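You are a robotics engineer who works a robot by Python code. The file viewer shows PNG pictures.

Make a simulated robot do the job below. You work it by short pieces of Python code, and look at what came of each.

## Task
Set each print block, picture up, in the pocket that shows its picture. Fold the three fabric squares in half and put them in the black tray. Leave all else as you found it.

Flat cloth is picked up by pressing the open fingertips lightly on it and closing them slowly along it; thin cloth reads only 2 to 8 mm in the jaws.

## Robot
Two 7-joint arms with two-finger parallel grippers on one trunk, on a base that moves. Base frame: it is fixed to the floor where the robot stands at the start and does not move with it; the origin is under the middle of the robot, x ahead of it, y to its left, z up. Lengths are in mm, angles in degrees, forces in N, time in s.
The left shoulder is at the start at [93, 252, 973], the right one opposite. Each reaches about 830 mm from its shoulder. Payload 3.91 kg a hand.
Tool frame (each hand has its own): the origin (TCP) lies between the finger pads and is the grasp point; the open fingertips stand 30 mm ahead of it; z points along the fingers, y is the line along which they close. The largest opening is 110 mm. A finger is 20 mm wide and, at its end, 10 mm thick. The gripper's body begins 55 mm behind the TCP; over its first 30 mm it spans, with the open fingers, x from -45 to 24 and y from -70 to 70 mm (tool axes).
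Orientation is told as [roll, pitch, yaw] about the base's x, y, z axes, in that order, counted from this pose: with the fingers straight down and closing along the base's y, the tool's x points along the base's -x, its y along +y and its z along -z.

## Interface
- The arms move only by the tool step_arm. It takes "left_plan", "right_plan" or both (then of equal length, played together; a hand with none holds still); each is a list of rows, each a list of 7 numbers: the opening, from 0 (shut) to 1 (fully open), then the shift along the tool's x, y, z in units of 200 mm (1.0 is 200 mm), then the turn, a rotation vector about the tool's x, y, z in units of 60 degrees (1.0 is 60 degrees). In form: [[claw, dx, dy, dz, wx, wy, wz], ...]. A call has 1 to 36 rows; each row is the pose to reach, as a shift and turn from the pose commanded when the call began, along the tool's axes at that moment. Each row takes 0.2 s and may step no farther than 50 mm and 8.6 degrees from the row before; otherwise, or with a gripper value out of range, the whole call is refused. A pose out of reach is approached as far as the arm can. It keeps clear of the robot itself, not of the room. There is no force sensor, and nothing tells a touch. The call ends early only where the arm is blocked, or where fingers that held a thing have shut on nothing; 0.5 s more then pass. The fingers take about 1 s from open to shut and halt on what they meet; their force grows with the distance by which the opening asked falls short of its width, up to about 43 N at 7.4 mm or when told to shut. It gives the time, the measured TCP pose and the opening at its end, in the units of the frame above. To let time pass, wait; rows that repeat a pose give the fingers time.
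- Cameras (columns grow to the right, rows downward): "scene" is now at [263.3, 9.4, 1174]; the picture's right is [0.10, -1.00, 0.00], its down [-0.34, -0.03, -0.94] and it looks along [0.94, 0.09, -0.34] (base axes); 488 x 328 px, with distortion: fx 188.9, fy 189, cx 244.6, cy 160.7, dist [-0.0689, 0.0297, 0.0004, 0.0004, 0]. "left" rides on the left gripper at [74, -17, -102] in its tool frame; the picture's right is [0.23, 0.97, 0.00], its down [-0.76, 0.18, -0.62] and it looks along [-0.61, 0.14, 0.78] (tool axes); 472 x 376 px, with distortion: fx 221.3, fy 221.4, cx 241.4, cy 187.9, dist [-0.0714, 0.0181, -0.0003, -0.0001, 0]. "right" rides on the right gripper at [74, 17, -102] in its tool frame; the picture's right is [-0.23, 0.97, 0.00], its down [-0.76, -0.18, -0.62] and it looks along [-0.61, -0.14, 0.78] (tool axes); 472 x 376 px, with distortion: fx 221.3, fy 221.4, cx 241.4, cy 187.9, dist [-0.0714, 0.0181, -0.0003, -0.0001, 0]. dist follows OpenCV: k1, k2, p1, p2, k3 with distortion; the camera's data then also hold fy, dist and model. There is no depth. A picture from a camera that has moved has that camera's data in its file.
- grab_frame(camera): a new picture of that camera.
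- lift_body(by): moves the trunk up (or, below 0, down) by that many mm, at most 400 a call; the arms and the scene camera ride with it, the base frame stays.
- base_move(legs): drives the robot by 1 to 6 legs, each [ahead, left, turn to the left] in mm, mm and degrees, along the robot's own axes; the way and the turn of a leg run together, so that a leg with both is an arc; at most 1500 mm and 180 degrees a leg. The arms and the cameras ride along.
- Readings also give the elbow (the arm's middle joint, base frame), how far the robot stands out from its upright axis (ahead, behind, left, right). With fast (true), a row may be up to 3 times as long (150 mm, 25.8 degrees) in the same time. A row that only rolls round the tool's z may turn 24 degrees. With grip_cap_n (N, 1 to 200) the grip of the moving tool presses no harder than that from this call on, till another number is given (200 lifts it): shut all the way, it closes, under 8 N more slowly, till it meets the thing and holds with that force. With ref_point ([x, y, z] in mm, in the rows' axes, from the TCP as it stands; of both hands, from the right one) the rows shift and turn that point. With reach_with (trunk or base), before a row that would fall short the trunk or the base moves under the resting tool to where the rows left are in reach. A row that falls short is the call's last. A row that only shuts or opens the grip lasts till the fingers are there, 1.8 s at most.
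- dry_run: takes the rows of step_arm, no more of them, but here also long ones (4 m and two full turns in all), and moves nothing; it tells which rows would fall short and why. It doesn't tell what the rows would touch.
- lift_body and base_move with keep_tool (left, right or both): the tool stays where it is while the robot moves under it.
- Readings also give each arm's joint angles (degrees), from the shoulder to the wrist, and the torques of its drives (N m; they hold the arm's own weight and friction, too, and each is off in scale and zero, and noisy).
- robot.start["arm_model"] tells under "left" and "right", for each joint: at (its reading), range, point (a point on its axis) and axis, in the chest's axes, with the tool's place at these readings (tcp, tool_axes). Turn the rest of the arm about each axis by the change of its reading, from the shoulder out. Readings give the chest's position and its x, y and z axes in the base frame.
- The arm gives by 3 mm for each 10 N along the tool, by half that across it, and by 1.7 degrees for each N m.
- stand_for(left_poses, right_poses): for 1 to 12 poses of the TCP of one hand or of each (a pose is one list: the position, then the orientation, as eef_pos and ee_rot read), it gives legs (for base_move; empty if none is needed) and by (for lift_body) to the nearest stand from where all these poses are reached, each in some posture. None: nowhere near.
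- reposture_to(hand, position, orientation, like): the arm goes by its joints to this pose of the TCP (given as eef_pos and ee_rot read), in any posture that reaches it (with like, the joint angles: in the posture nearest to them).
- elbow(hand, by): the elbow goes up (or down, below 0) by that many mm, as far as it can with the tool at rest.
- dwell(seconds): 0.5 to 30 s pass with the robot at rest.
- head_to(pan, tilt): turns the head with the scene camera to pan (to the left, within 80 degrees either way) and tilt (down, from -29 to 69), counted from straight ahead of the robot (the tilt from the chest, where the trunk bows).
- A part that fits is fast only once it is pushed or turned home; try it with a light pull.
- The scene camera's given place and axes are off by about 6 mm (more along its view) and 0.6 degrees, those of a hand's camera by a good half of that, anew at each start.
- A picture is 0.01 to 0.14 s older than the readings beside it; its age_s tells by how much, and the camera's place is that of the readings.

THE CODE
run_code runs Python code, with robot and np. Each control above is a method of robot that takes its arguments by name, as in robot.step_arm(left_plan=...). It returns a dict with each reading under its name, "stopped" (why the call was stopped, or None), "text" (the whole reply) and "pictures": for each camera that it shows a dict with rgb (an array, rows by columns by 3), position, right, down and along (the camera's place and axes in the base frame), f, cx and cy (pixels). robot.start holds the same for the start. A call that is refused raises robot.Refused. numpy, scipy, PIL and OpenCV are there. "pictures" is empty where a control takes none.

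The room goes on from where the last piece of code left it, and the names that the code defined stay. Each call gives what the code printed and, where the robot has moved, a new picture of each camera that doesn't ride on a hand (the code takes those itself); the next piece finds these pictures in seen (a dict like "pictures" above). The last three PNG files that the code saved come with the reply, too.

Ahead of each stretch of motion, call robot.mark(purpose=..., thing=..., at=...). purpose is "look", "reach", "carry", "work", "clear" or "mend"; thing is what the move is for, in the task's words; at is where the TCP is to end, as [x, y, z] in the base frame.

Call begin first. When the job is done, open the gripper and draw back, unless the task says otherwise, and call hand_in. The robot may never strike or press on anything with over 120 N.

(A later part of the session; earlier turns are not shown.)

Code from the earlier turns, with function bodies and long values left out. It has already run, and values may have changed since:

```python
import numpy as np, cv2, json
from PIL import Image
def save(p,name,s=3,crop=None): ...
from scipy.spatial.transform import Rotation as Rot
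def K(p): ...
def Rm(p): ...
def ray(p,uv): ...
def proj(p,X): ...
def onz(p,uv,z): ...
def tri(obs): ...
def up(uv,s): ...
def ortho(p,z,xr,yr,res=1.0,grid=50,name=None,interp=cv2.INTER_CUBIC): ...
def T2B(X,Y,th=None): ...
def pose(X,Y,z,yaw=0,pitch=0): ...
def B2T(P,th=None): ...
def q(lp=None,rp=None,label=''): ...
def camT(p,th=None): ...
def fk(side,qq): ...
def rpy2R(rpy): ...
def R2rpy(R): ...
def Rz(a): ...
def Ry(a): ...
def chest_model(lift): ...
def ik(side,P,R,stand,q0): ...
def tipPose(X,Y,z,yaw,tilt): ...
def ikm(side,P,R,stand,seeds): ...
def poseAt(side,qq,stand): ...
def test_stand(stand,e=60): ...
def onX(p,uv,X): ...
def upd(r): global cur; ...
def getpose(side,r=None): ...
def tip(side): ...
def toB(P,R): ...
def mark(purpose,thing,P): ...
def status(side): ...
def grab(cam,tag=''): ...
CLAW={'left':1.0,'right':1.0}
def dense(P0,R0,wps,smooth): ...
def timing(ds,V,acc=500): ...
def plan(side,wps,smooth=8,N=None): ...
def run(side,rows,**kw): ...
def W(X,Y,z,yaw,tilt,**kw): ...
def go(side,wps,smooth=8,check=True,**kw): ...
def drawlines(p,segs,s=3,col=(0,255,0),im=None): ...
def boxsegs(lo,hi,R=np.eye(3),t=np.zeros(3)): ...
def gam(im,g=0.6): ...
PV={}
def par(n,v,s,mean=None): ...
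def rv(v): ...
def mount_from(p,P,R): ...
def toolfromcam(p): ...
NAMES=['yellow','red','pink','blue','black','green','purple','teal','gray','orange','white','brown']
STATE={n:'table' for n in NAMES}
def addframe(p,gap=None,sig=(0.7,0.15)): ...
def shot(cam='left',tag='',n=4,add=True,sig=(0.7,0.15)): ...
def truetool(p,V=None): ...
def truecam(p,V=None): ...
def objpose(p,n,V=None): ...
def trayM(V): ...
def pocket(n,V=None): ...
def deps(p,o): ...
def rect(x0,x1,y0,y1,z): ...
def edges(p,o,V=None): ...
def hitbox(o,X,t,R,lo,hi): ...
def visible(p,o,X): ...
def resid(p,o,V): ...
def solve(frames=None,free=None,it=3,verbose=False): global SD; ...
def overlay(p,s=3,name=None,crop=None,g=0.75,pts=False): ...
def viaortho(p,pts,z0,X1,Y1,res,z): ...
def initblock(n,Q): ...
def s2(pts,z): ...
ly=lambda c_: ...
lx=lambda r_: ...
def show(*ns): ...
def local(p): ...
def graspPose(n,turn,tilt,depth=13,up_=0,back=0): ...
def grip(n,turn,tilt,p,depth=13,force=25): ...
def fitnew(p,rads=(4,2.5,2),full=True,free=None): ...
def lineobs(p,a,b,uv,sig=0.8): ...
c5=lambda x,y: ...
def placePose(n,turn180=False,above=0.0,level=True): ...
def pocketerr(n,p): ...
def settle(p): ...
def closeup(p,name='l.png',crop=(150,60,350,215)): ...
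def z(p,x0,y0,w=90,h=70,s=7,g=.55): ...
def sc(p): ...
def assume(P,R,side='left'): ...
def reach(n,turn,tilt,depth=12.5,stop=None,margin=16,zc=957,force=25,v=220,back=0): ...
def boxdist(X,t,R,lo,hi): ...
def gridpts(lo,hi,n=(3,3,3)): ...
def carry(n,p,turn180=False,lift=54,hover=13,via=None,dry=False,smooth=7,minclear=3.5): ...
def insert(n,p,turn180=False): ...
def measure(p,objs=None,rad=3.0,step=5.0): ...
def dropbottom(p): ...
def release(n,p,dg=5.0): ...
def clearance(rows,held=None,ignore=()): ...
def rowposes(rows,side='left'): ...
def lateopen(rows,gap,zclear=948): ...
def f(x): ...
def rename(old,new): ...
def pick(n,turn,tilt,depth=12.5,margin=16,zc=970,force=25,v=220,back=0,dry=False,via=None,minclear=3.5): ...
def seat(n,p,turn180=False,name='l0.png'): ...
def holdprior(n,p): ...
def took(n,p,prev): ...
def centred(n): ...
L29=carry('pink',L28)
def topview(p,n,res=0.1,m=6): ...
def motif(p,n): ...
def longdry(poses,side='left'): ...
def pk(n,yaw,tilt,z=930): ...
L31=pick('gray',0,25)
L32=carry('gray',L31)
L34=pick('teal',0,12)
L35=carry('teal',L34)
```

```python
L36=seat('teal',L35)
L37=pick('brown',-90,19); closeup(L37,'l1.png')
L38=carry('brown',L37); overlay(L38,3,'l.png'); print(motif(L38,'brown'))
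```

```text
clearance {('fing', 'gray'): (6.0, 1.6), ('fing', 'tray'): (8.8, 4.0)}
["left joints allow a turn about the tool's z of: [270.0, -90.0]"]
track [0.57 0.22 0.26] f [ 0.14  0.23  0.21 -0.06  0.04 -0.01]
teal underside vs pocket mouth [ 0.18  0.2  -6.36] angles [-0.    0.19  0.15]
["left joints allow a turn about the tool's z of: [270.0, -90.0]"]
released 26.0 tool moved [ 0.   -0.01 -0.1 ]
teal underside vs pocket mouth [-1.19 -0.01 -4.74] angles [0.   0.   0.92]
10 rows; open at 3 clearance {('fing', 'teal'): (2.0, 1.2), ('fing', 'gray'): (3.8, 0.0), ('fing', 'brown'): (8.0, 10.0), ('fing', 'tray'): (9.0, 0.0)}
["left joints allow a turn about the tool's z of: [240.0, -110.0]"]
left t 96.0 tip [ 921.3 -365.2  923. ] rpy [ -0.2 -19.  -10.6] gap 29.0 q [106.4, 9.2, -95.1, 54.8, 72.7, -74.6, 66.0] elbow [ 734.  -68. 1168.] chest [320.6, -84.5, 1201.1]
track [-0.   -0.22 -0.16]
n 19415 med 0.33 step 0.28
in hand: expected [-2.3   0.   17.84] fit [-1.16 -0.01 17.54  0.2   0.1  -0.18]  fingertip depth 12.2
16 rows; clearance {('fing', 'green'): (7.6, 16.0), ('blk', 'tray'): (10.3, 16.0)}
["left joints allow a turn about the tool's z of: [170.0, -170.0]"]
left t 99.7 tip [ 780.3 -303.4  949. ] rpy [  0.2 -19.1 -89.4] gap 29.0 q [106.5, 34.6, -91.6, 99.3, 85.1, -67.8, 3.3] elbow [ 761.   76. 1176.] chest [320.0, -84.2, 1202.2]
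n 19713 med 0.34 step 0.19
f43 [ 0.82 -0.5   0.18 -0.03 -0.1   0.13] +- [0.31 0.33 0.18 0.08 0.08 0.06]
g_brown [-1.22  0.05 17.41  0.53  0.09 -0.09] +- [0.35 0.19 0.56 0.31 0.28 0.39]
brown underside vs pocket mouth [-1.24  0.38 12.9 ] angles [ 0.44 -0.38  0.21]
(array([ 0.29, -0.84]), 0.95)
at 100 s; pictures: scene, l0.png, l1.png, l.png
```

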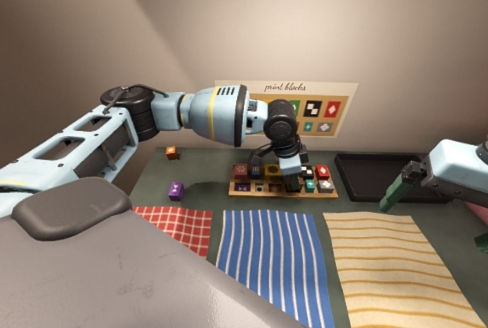

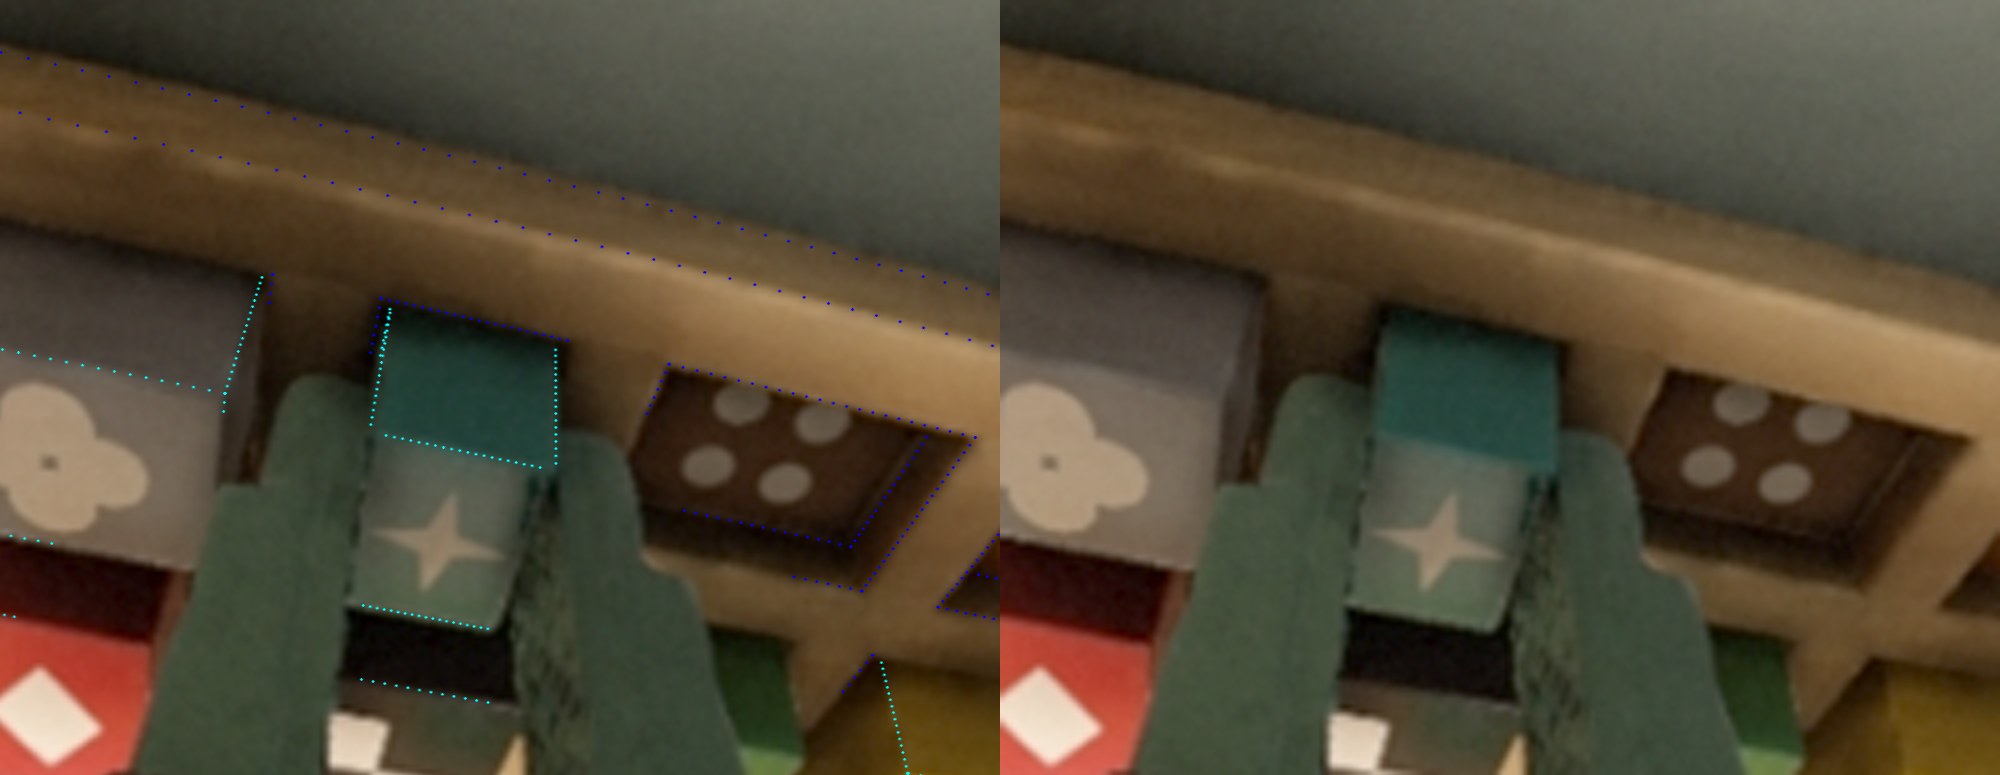

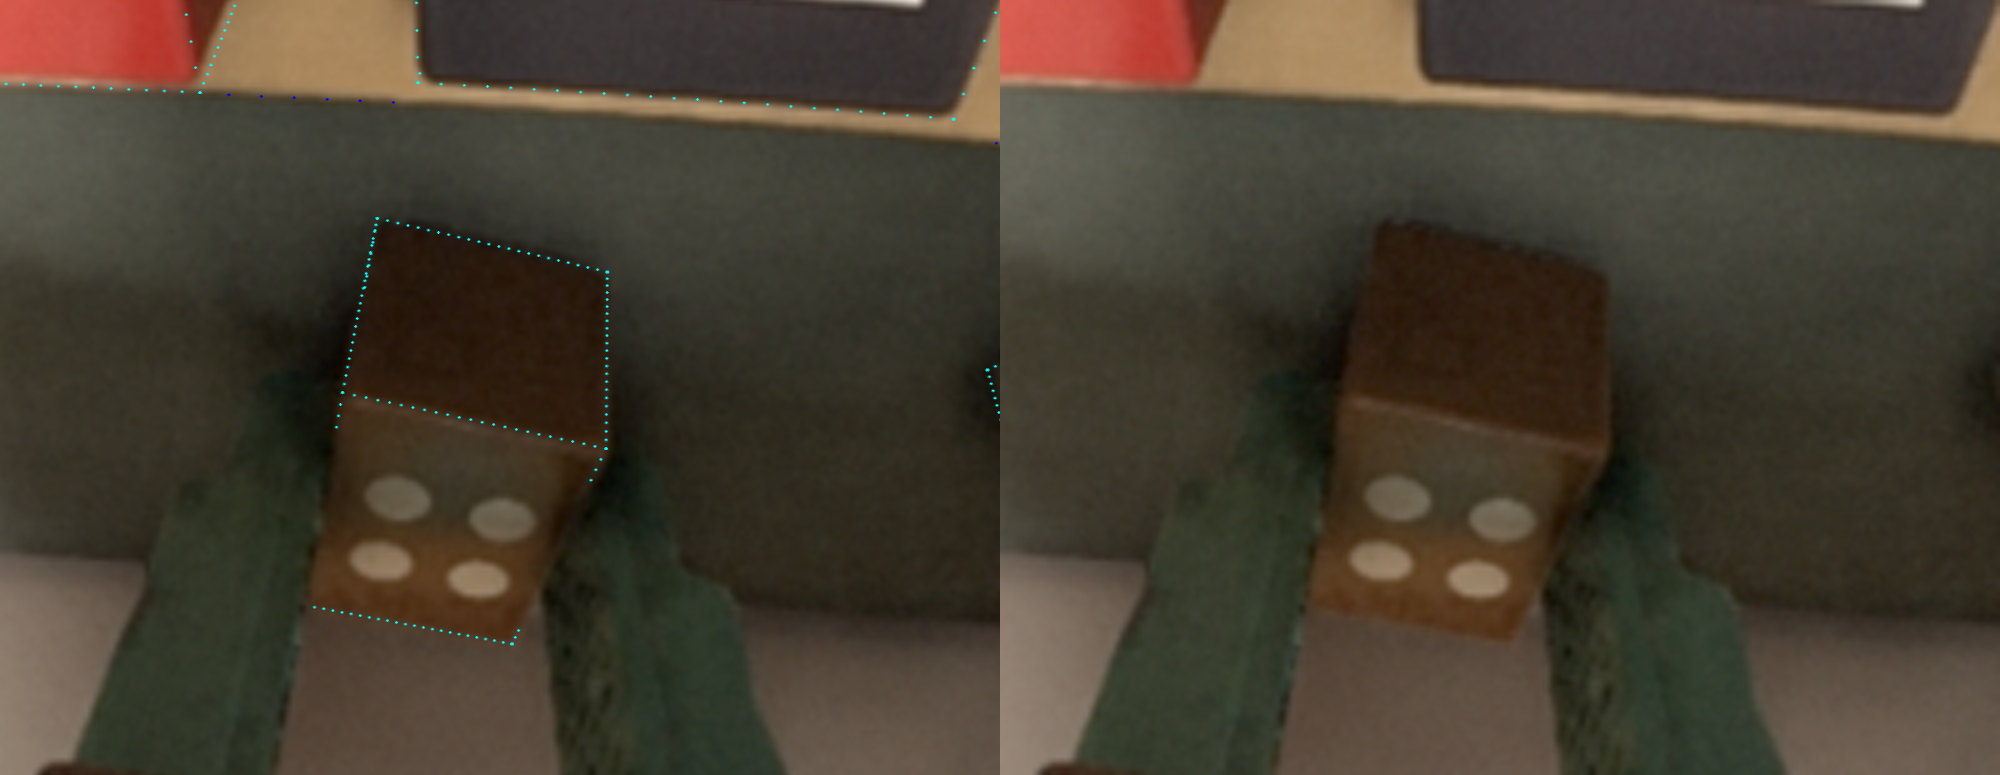

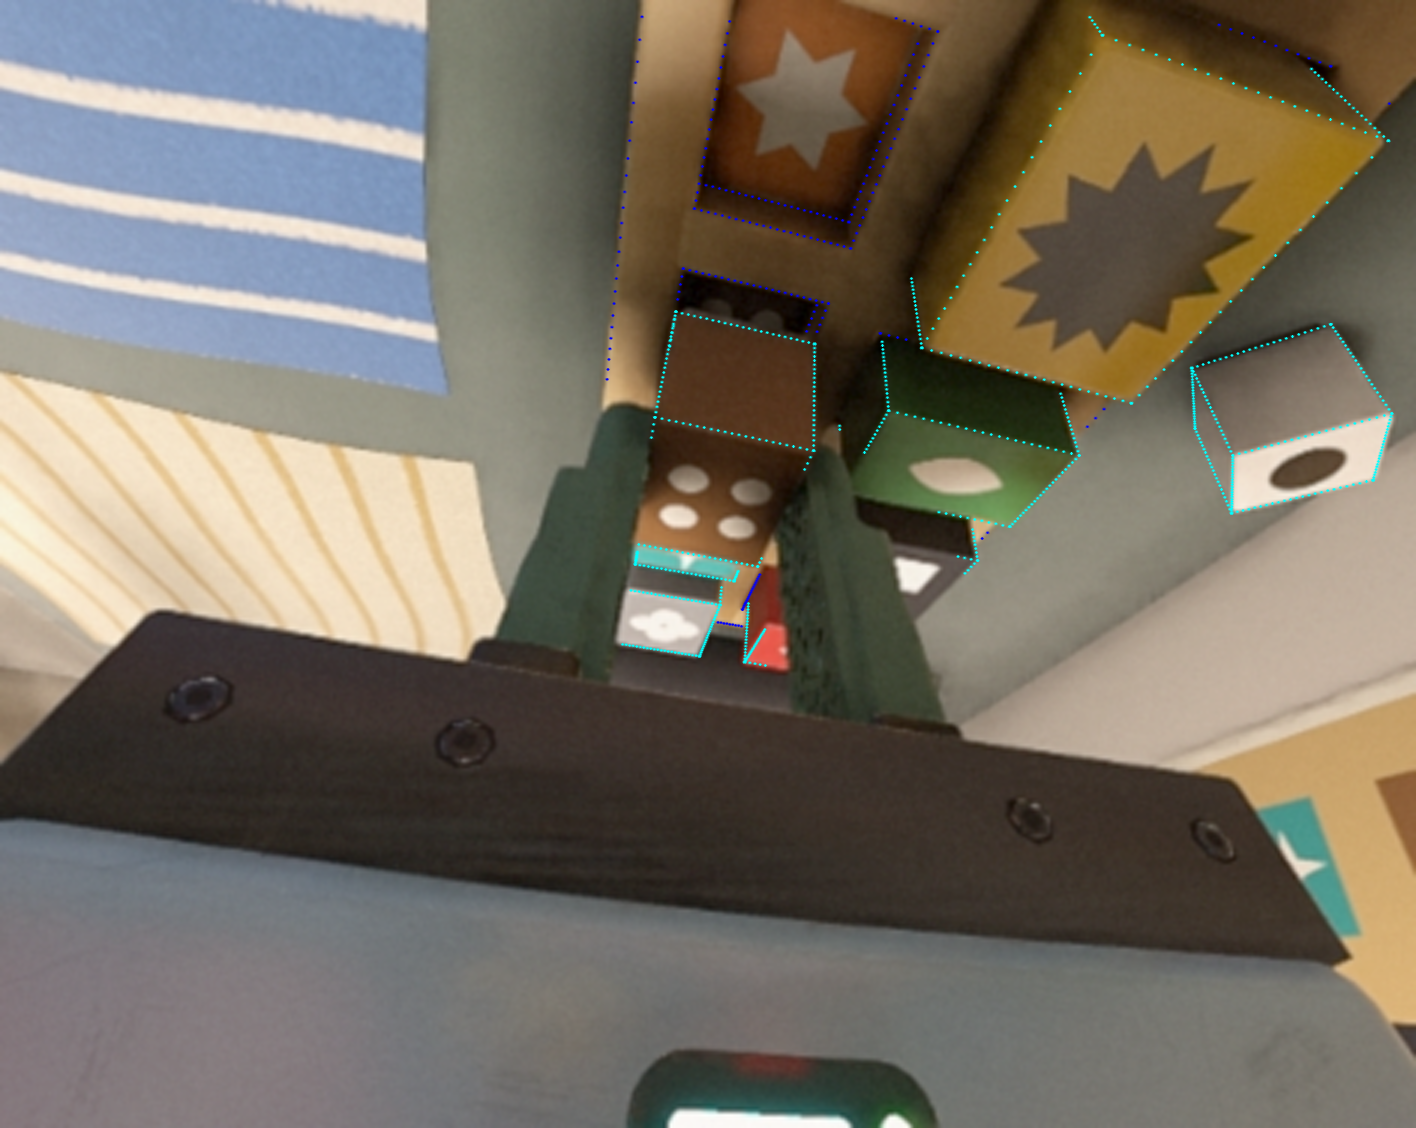

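```python
L39=seat('brown',L38)
L40=pick('orange',-90,19); closeup(L40,'l1.png')
L41=carry('orange',L40); overlay(L41,3,'l.png'); print(motif(L41,'orange')); print({n:PV['p_'+n][3].round(1) for n in NAMES if STATE[n]=='pocket'})
```

```text
clearance {('fing', 'green'): (7.1, 4.0), ('fing', 'tray'): (7.1, 4.0)}
["left joints allow a turn about the tool's z of: [170.0, -170.0]"]
track [0.17 0.2  0.65] f [ 0.55 -0.37  0.51 -0.03  0.02  0.12]
brown underside vs pocket mouth [-0.2   0.32 -5.82] angles [-0.    0.09 -0.28]
["left joints allow a turn about the tool's z of: [170.0, -170.0]"]
released 34.0 tool moved [ 0.2  0.  -0.1]
brown underside vs pocket mouth [-0.4   2.1  -4.27] angles [ 0.    0.   -0.42]
20 rows; open at 3 clearance {('fing', 'green'): (4.4, 0.0), ('fing', 'orange'): (8.0, 20.0), ('fing', 'brown'): (1.9, 0.0), ('fing', 'tray'): (7.4, 0.0)}
["left joints allow a turn about the tool's z of: [240.0, -100.0]"]
left t 106.7 tip [919.9 117.3 923.2] rpy [ -0.1 -19.1  15.4] gap 29.0 q [100.5, 82.6, -90.4, 107.3, 67.4, -74.1, 72.0] elbow [ 642.  320. 1183.] chest [320.0, -84.3, 1202.0]
track [ 1.05  0.01 -0.28]
n 20360 med 0.34 step 0.04
in hand: expected [-0.85  0.   17.41] fit [-1.02  0.03 16.42 -0.21 -0.06  0.16]  fingertip depth 13.2
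19 rows; clearance {('fing', 'yellow'): (6.9, 19.0), ('blk', 'tray'): (10.5, 19.0)}
["left joints allow a turn about the tool's z of: [170.0, -170.0]"]
left t 110.9 tip [ 778.6 -249.6  947.5] rpy [  0.1 -18.8 -89.3] gap 29.0 q [106.5, 43.7, -91.8, 107.6, 85.1, -67.8, 2.6] elbow [ 756.  129. 1176.] chest [320.5, -84.3, 1201.1]
n 20669 med 0.34 step 0.02
f47 [ 0.76 -0.32  0.35 -0.07  0.    0.12] +- [0.24 0.25 0.19 0.08 0.09 0.06]
g_orange [-0.97  0.1  16.33 -0.16 -0.05  0.19] +- [0.41 0.19 0.68 0.31 0.28 0.43]
orange underside vs pocket mouth [-2.54 -0.38 12.49] angles [ 0.04 -0.25  0.18]
(array([ 0.29, -1.17]), 0.91)
{'yellow': np.float64(3.1), 'red': np.float64(2.7), 'pink': np.float64(2.6), 'blue': np.float64(3.3), 'black': np.float64(3.2), 'green': np.float64(3.1), 'teal': np.float64(3.4), 'gray': np.float64(3.2), 'brown': np.float64(5.4)}
at 111 s; pictures: scene, l0.png, l1.png, l.png
```

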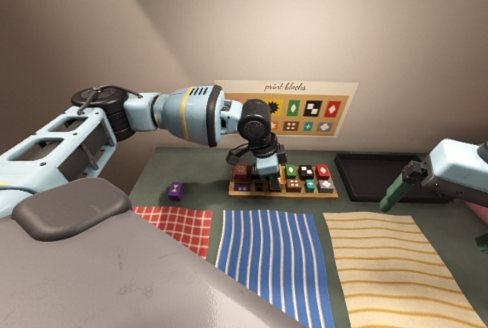

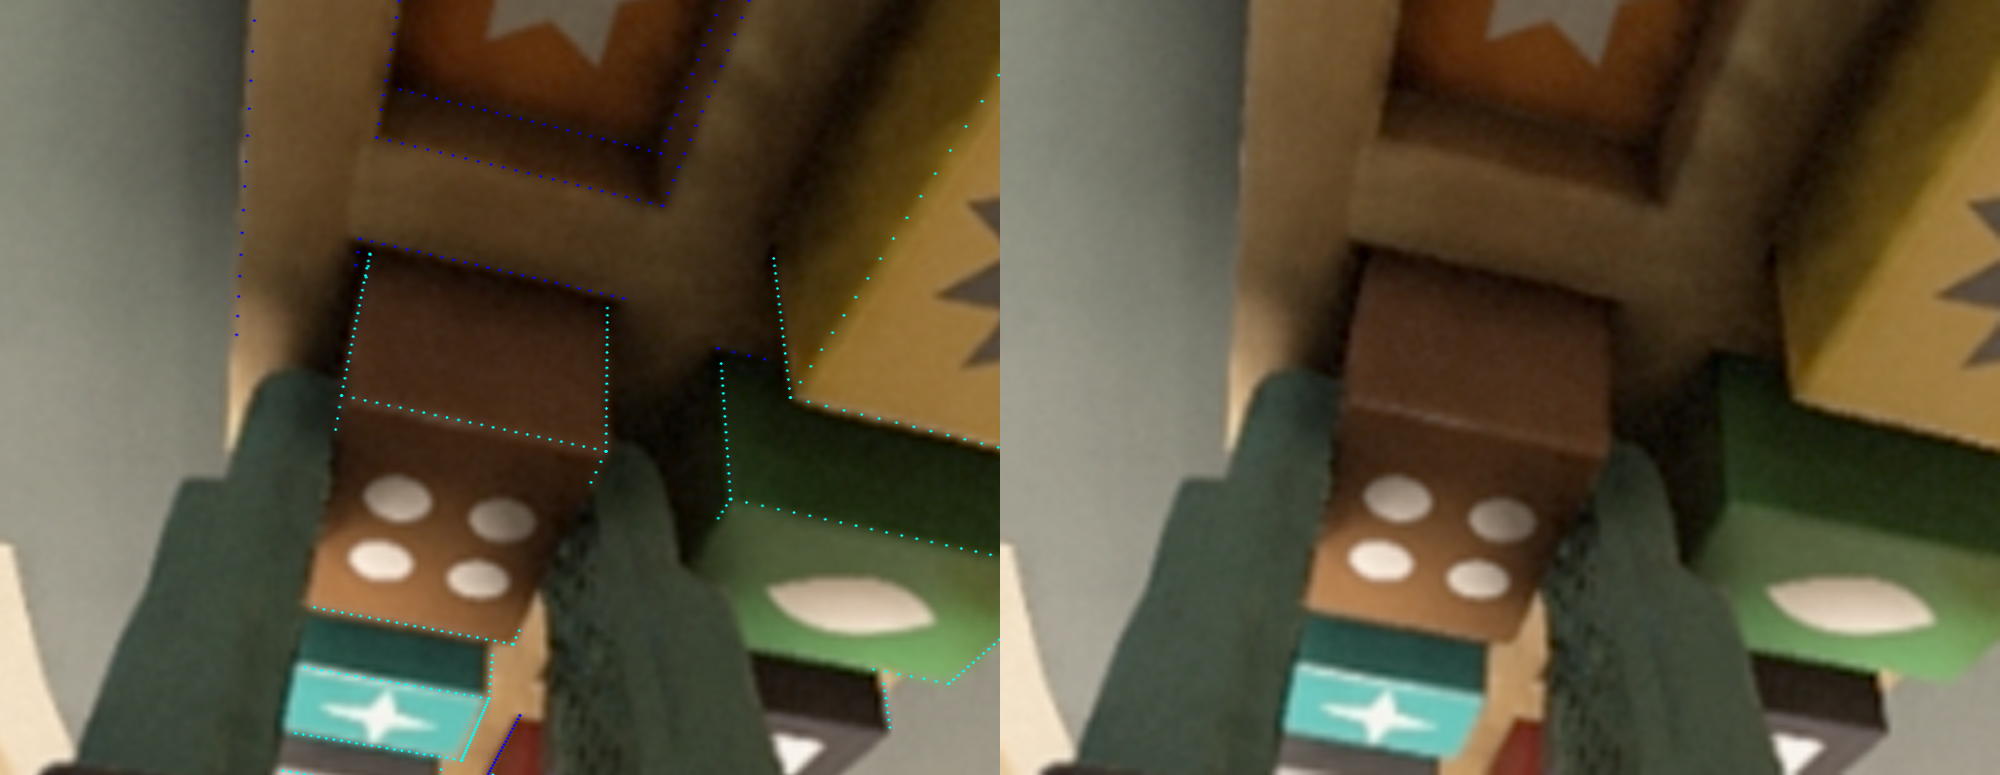

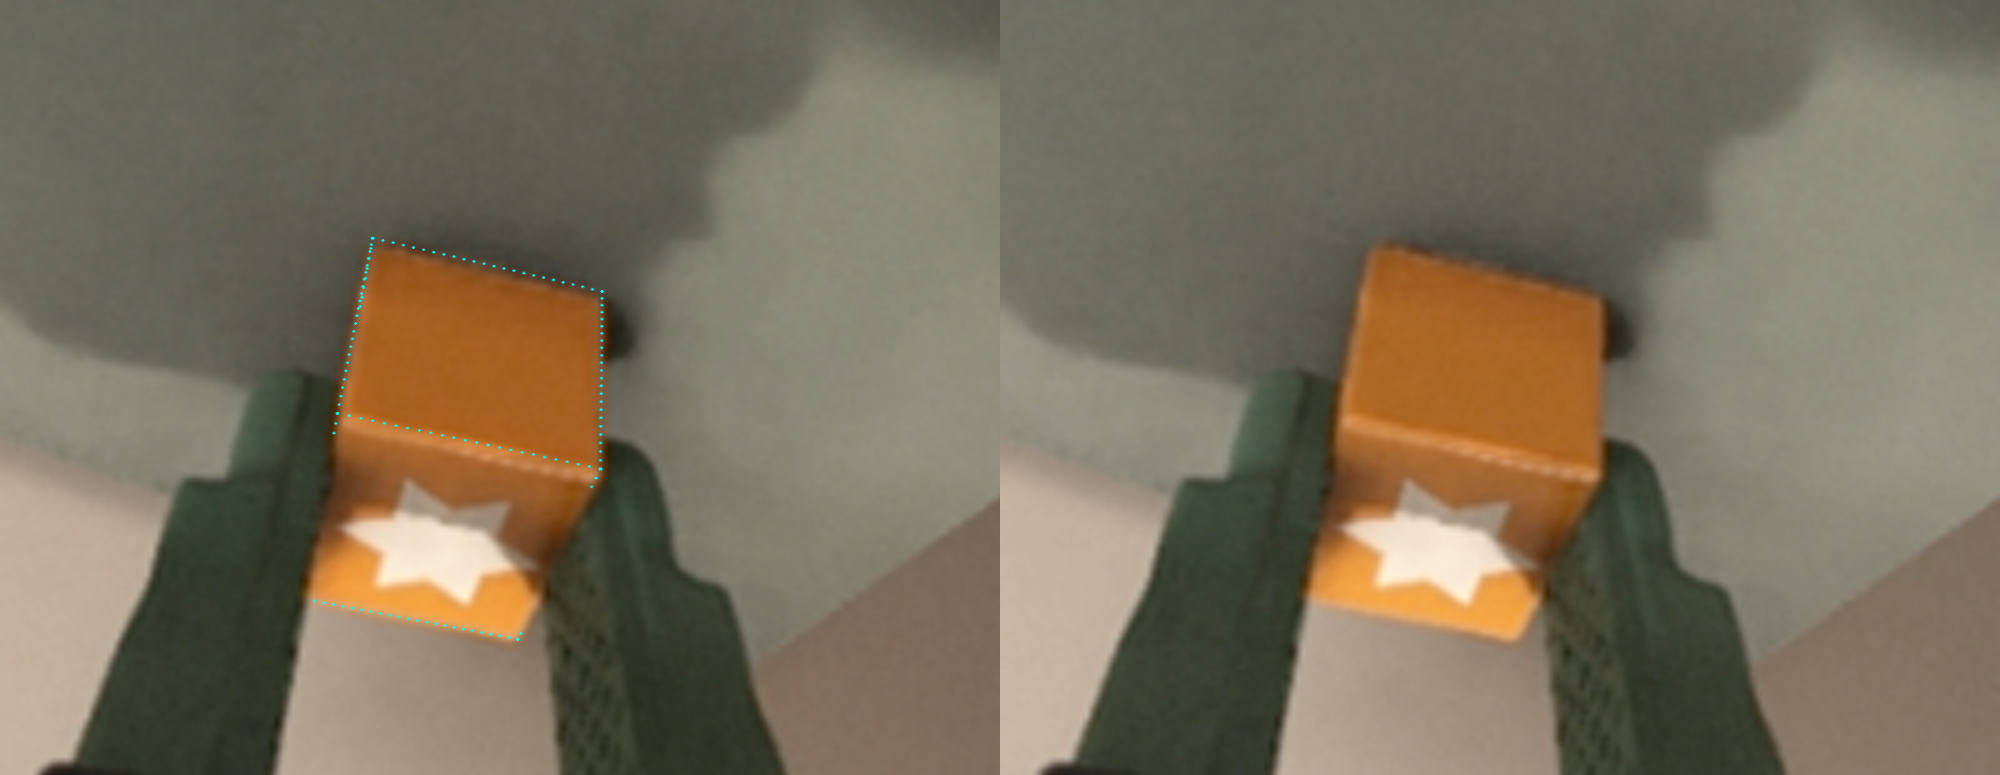

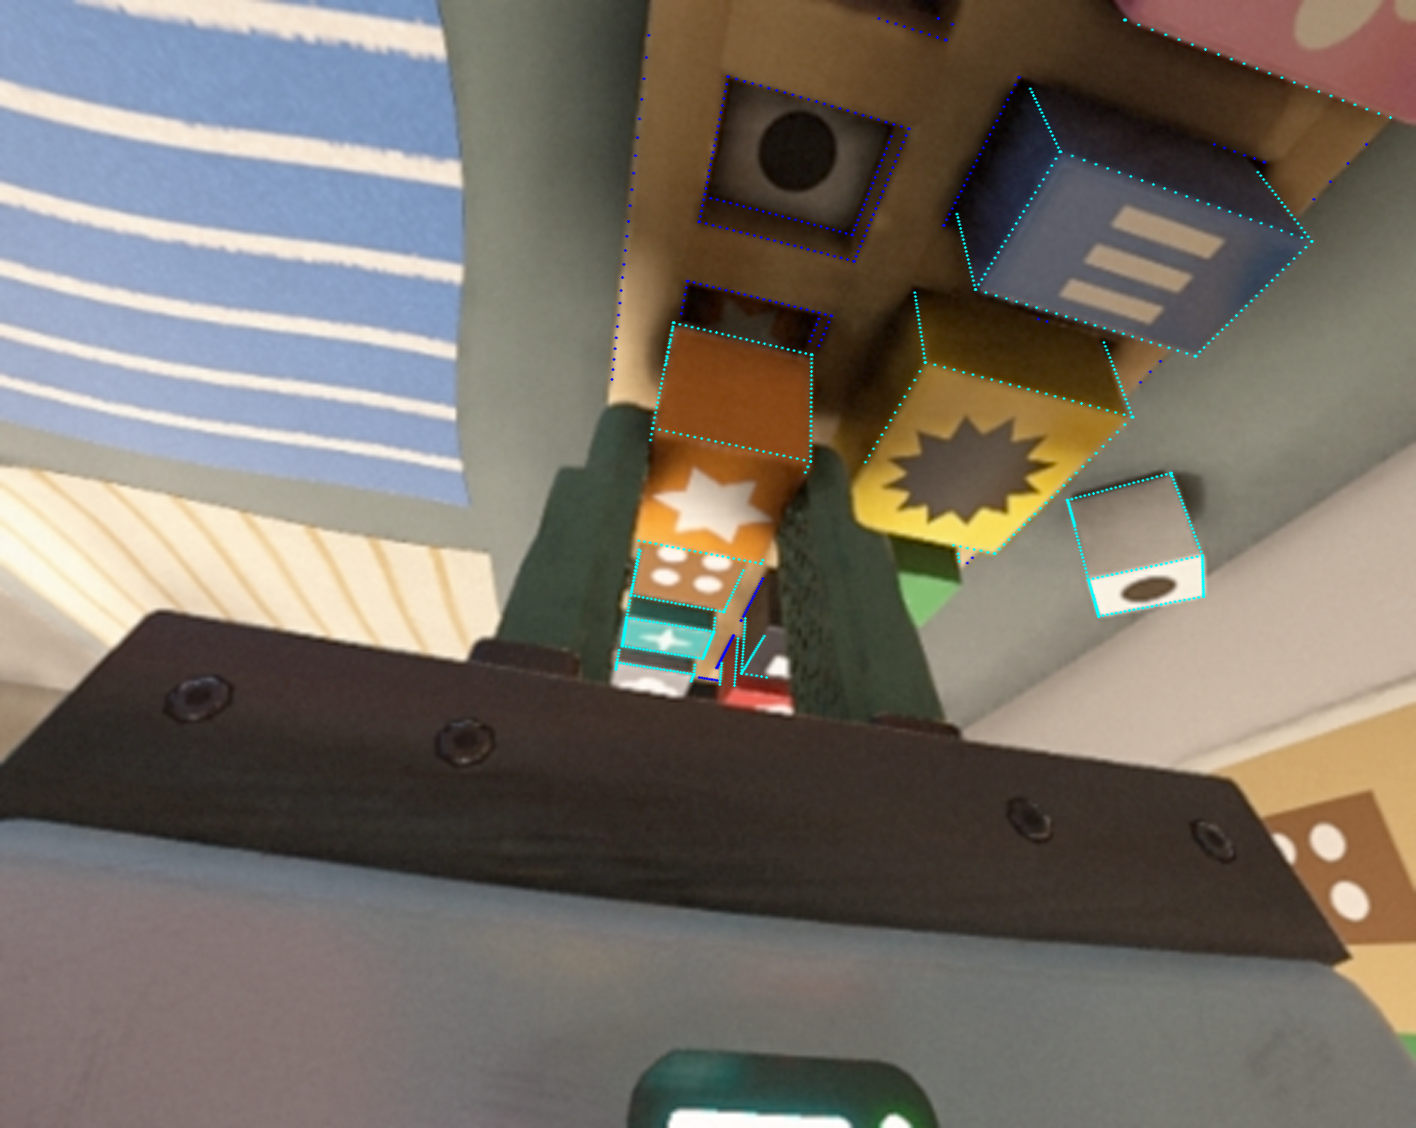

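```python
L42=seat('orange',L41)
print(PV['t_white'])
L43=pick('white',0,27,depth=11.5,margin=15); closeup(L43,'l1.png')
L44=carry('white',L43); overlay(L44,3,'l.png'); print(motif(L44,'white')); print({n:float(PV['p_'+n][3].round(1)) for n in NAMES if STATE[n]=='pocket'})
```

```text
clearance {('fing', 'yellow'): (6.4, 4.0), ('fing', 'tray'): (6.3, 4.0)}
["left joints allow a turn about the tool's z of: [170.0, -170.0]"]
track [0.52 0.61 0.81] f [ 0.59 -0.25  0.56 -0.1   0.18  0.07]
orange underside vs pocket mouth [ 0.04  0.67 -5.78] angles [-0.01  0.37 -0.23]
["left joints allow a turn about the tool's z of: [170.0, -170.0]"]
released 34.0 tool moved [-0.16  0.01 -0.23]
orange underside vs pocket mouth [-0.03  1.28 -5.04] angles [ 0.    0.   -0.38]
[ 913.56 -275.33   44.92]
24 rows; open at 3 clearance {('fing', 'yellow'): (3.9, 0.0), ('fing', 'orange'): (1.7, 1.6), ('fing', 'white'): (7.5, 24.0), ('fing', 'tray'): (6.8, 0.0)}
Traceback (most recent call last):
  File "code56", line 4, in <module>
    L43=pick('white',0,27,depth=11.5,margin=15); closeup(L43,'l1.png')
  File "code45", line 11, in pick
    assert all(v_[0]>=minclear or v_[1]<1.5 for v_ in cl.values()) and k<len(rows)-5
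           ^^^^^^^^^^^^^^^^^^^^^^^^^^^^^^^^^^^^^^^^^^^^^^^^^^^^^^^^^^^^^^^^^^^^^^^^^
AssertionError
at 113 s; pictures: scene, l0.png
```

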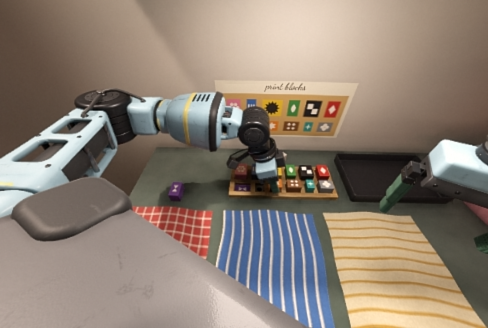

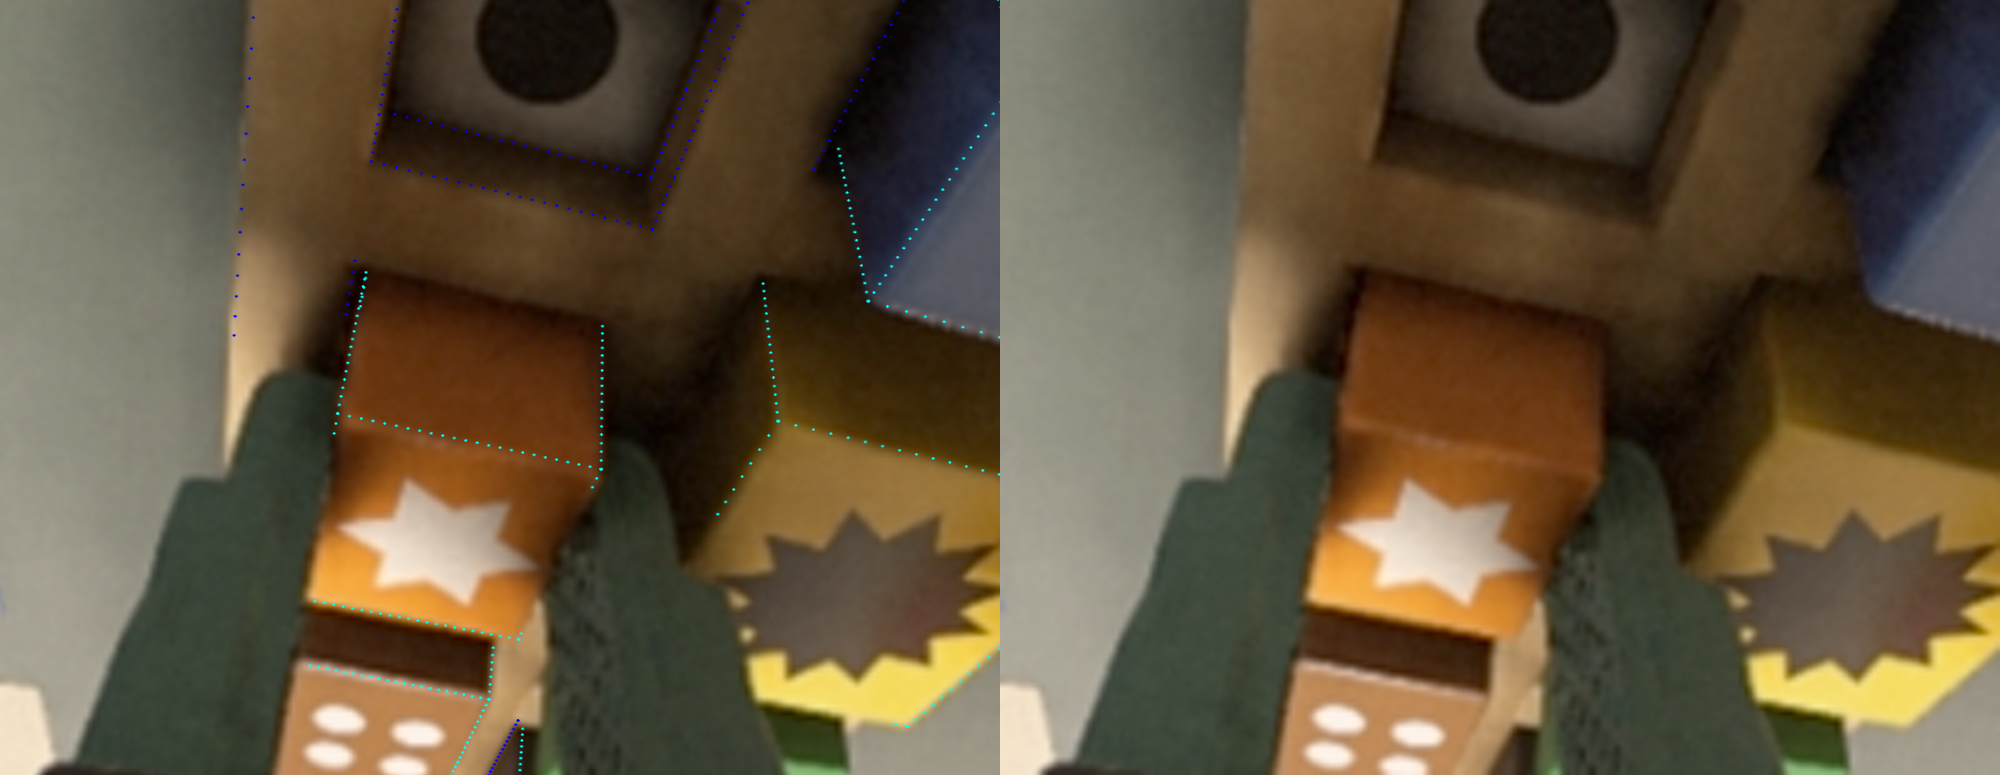

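```python
L43=pick('white',-90,27,depth=11.5,margin=15,minclear=1.5); closeup(L43,'l1.png')
L44=carry('white',L43); overlay(L44,3,'l.png'); print(motif(L44,'white')); print({n:float(PV['p_'+n][3].round(1)) for n in NAMES if STATE[n]=='pocket'})
```

```text
13 rows; open at 3 clearance {('fing', 'yellow'): (3.9, 0.0), ('fing', 'orange'): (1.7, 1.8), ('fing', 'white'): (7.5, 13.0), ('fing', 'tray'): (6.8, 0.0)}
["left joints allow a turn about the tool's z of: [210.0, -140.0]"]
left t 116.4 tip [ 918.3 -278.3  924. ] rpy [ -0.1 -27.  -45.1] gap 29.0 q [103.7, 36.1, -93.2, 87.0, 68.3, -60.8, 39.2] elbow [ 760.   86. 1161.] chest [319.9, -84.1, 1202.3]
track [ 2.66 -0.76 -0.45]
n 21592 med 0.34 step 0.04
in hand: expected [-1.31  0.   18.06] fit [-1.06  0.34 17.5  -0.03  0.11 -0.07]  fingertip depth 11.6
11 rows; clearance {('fing', 'blue'): (8.4, 11.0), ('blk', 'tray'): (10.5, 11.0)}
["left joints allow a turn about the tool's z of: [170.0, -170.0]"]
left t 119.0 tip [ 779.9 -204.   949.3] rpy [  0.3 -27.  -89.3] gap 29.0 q [103.8, 56.5, -90.8, 116.0, 84.8, -58.9, -2.3] elbow [ 733.  201. 1170.] chest [320.4, -84.3, 1201.4]
n 21907 med 0.34 step 0.03
f51 [ 0.63 -0.47  0.3  -0.16  0.06  0.23] +- [0.22 0.24 0.16 0.06 0.1  0.06]
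g_white [-1.18  0.34 17.57 -0.13  0.13 -0.11] +- [0.33 0.17 0.54 0.37 0.28 0.47]
white underside vs pocket mouth [-0.56  0.05 12.8 ] angles [-0.27 -0.18  0.34]
(array([-0.3 ,  2.64]), 0.93)
{'yellow': 3.2, 'red': 2.7, 'pink': 2.7, 'blue': 3.4, 'black': 3.1, 'green': 3.2, 'teal': 3.2, 'gray': 3.1, 'orange': 4.5, 'brown': 4.9}
at 119 s; pictures: scene, l1.png, l.png
```

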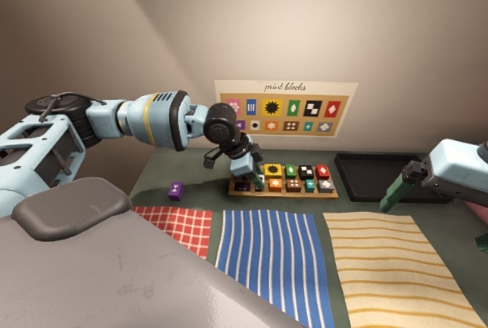

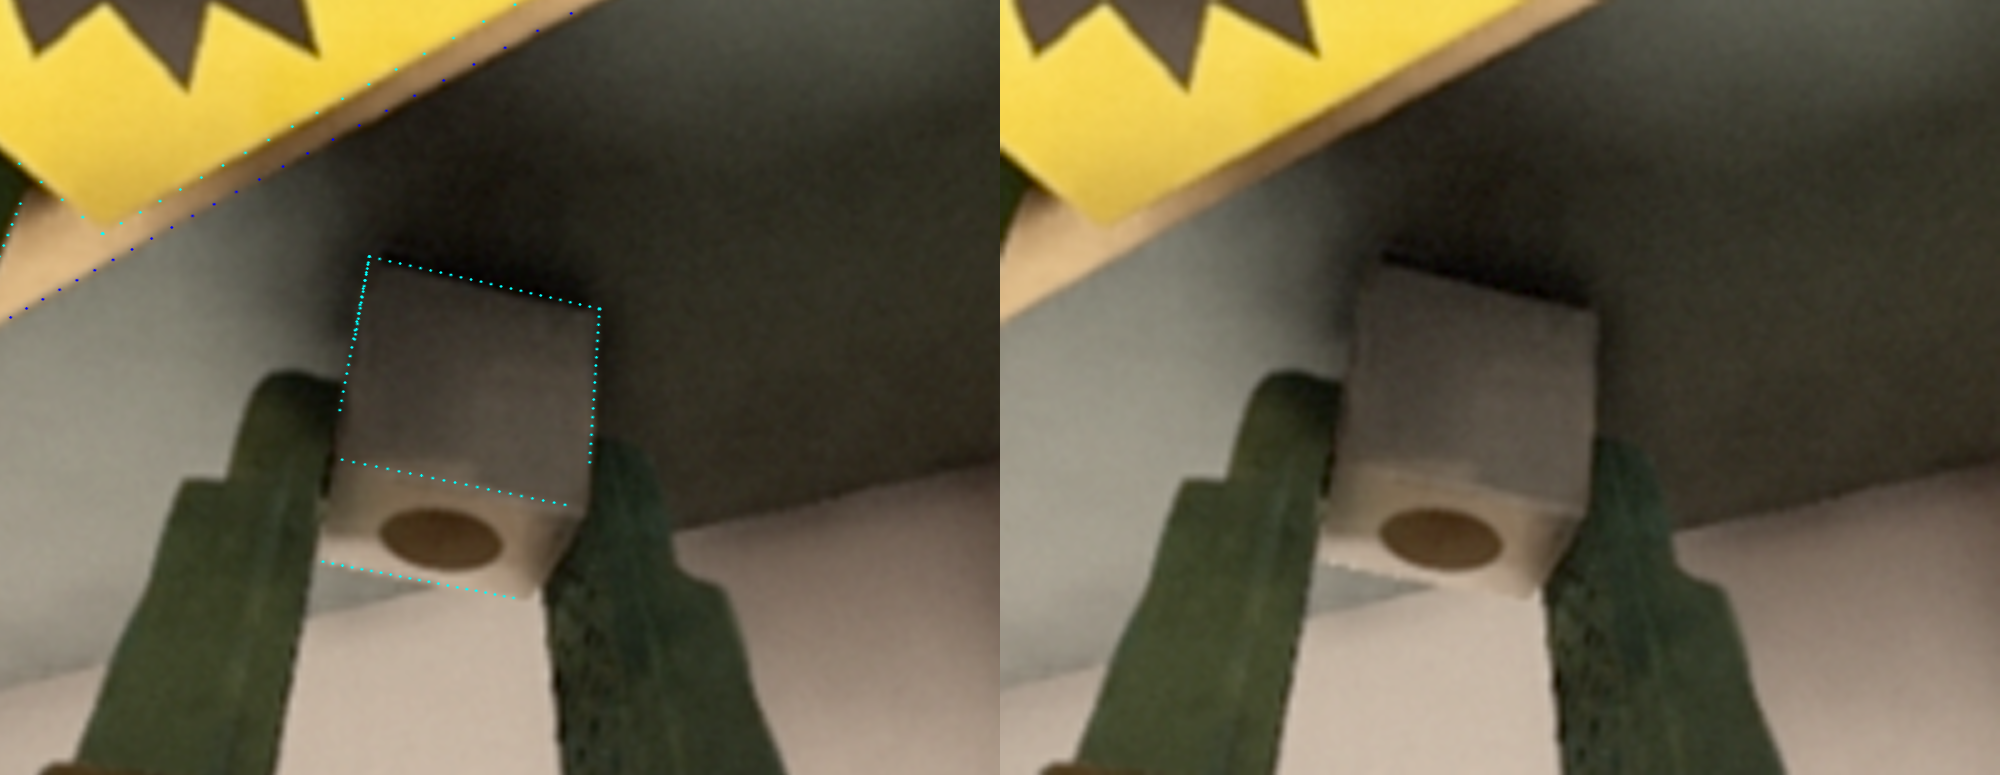

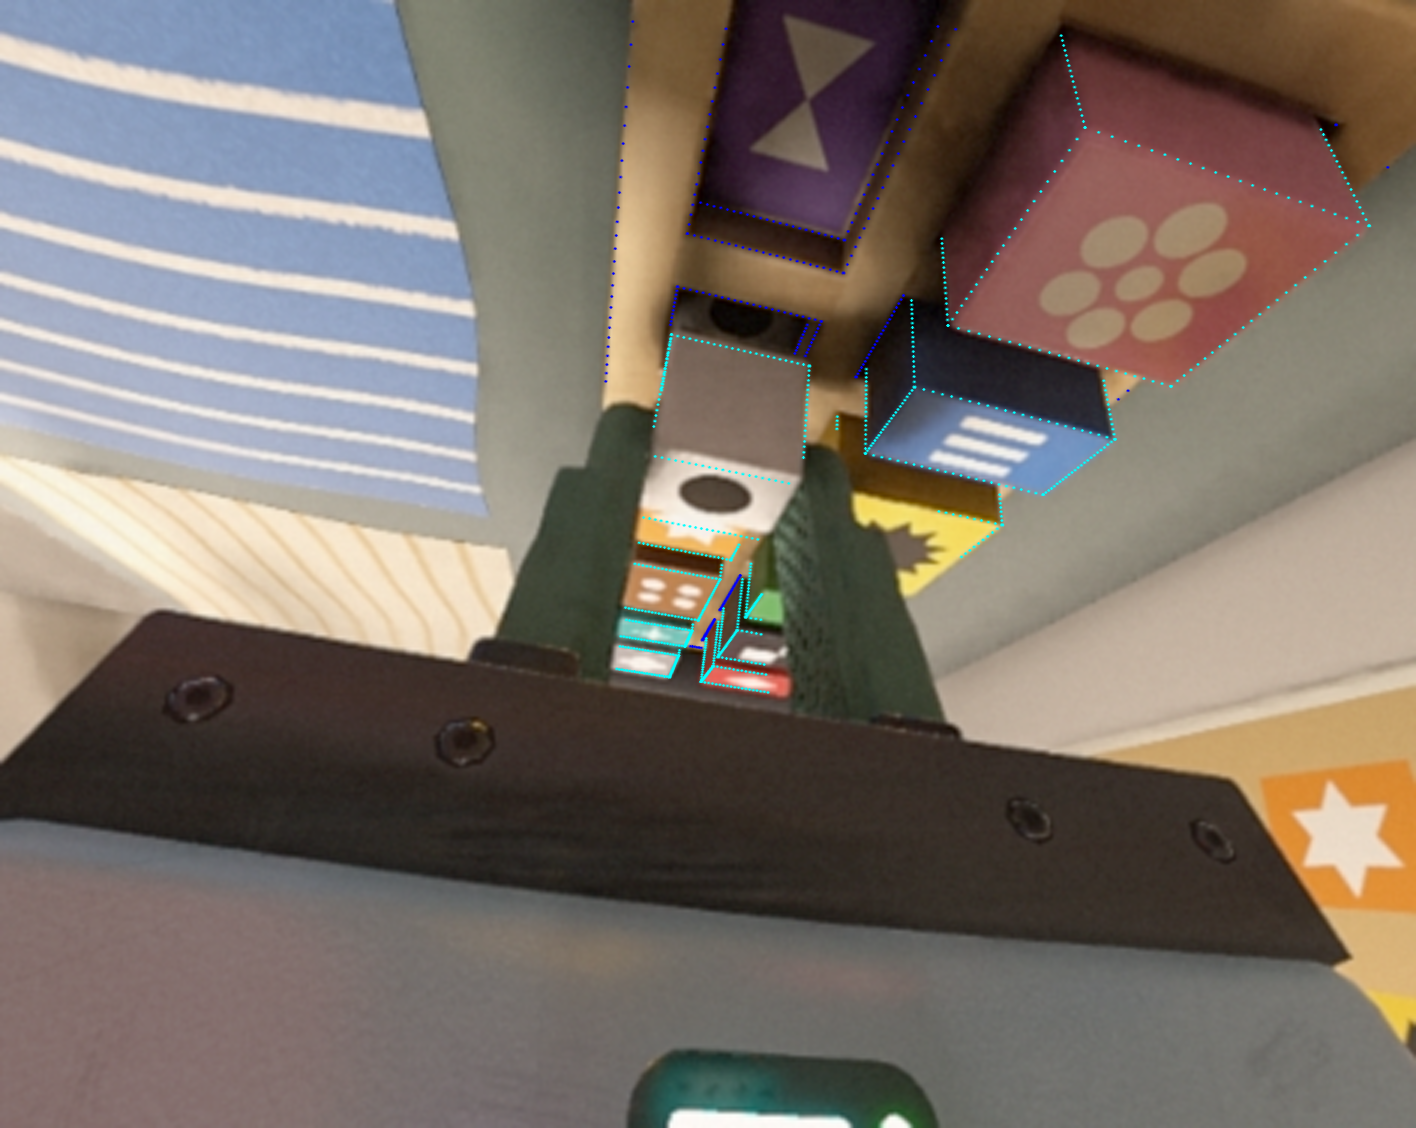

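```python
cr=(205,100,285,190)
f_=lambda p_:np.hstack([overlay(p_,10,crop=cr),cv2.resize(gam(p_['rgb'],.7)[cr[1]:cr[3],cr[0]:cr[2]],None,fx=10,fy=10,interpolation=cv2.INTER_CUBIC)])
Image.fromarray(np.vstack([f_(L43),f_(L44)])).save('l.png'); print(motif(L43,'white'))
```

```text
(array([ 0.3 , -0.96]), 0.96)
at 119 s; pictures: l.png
```

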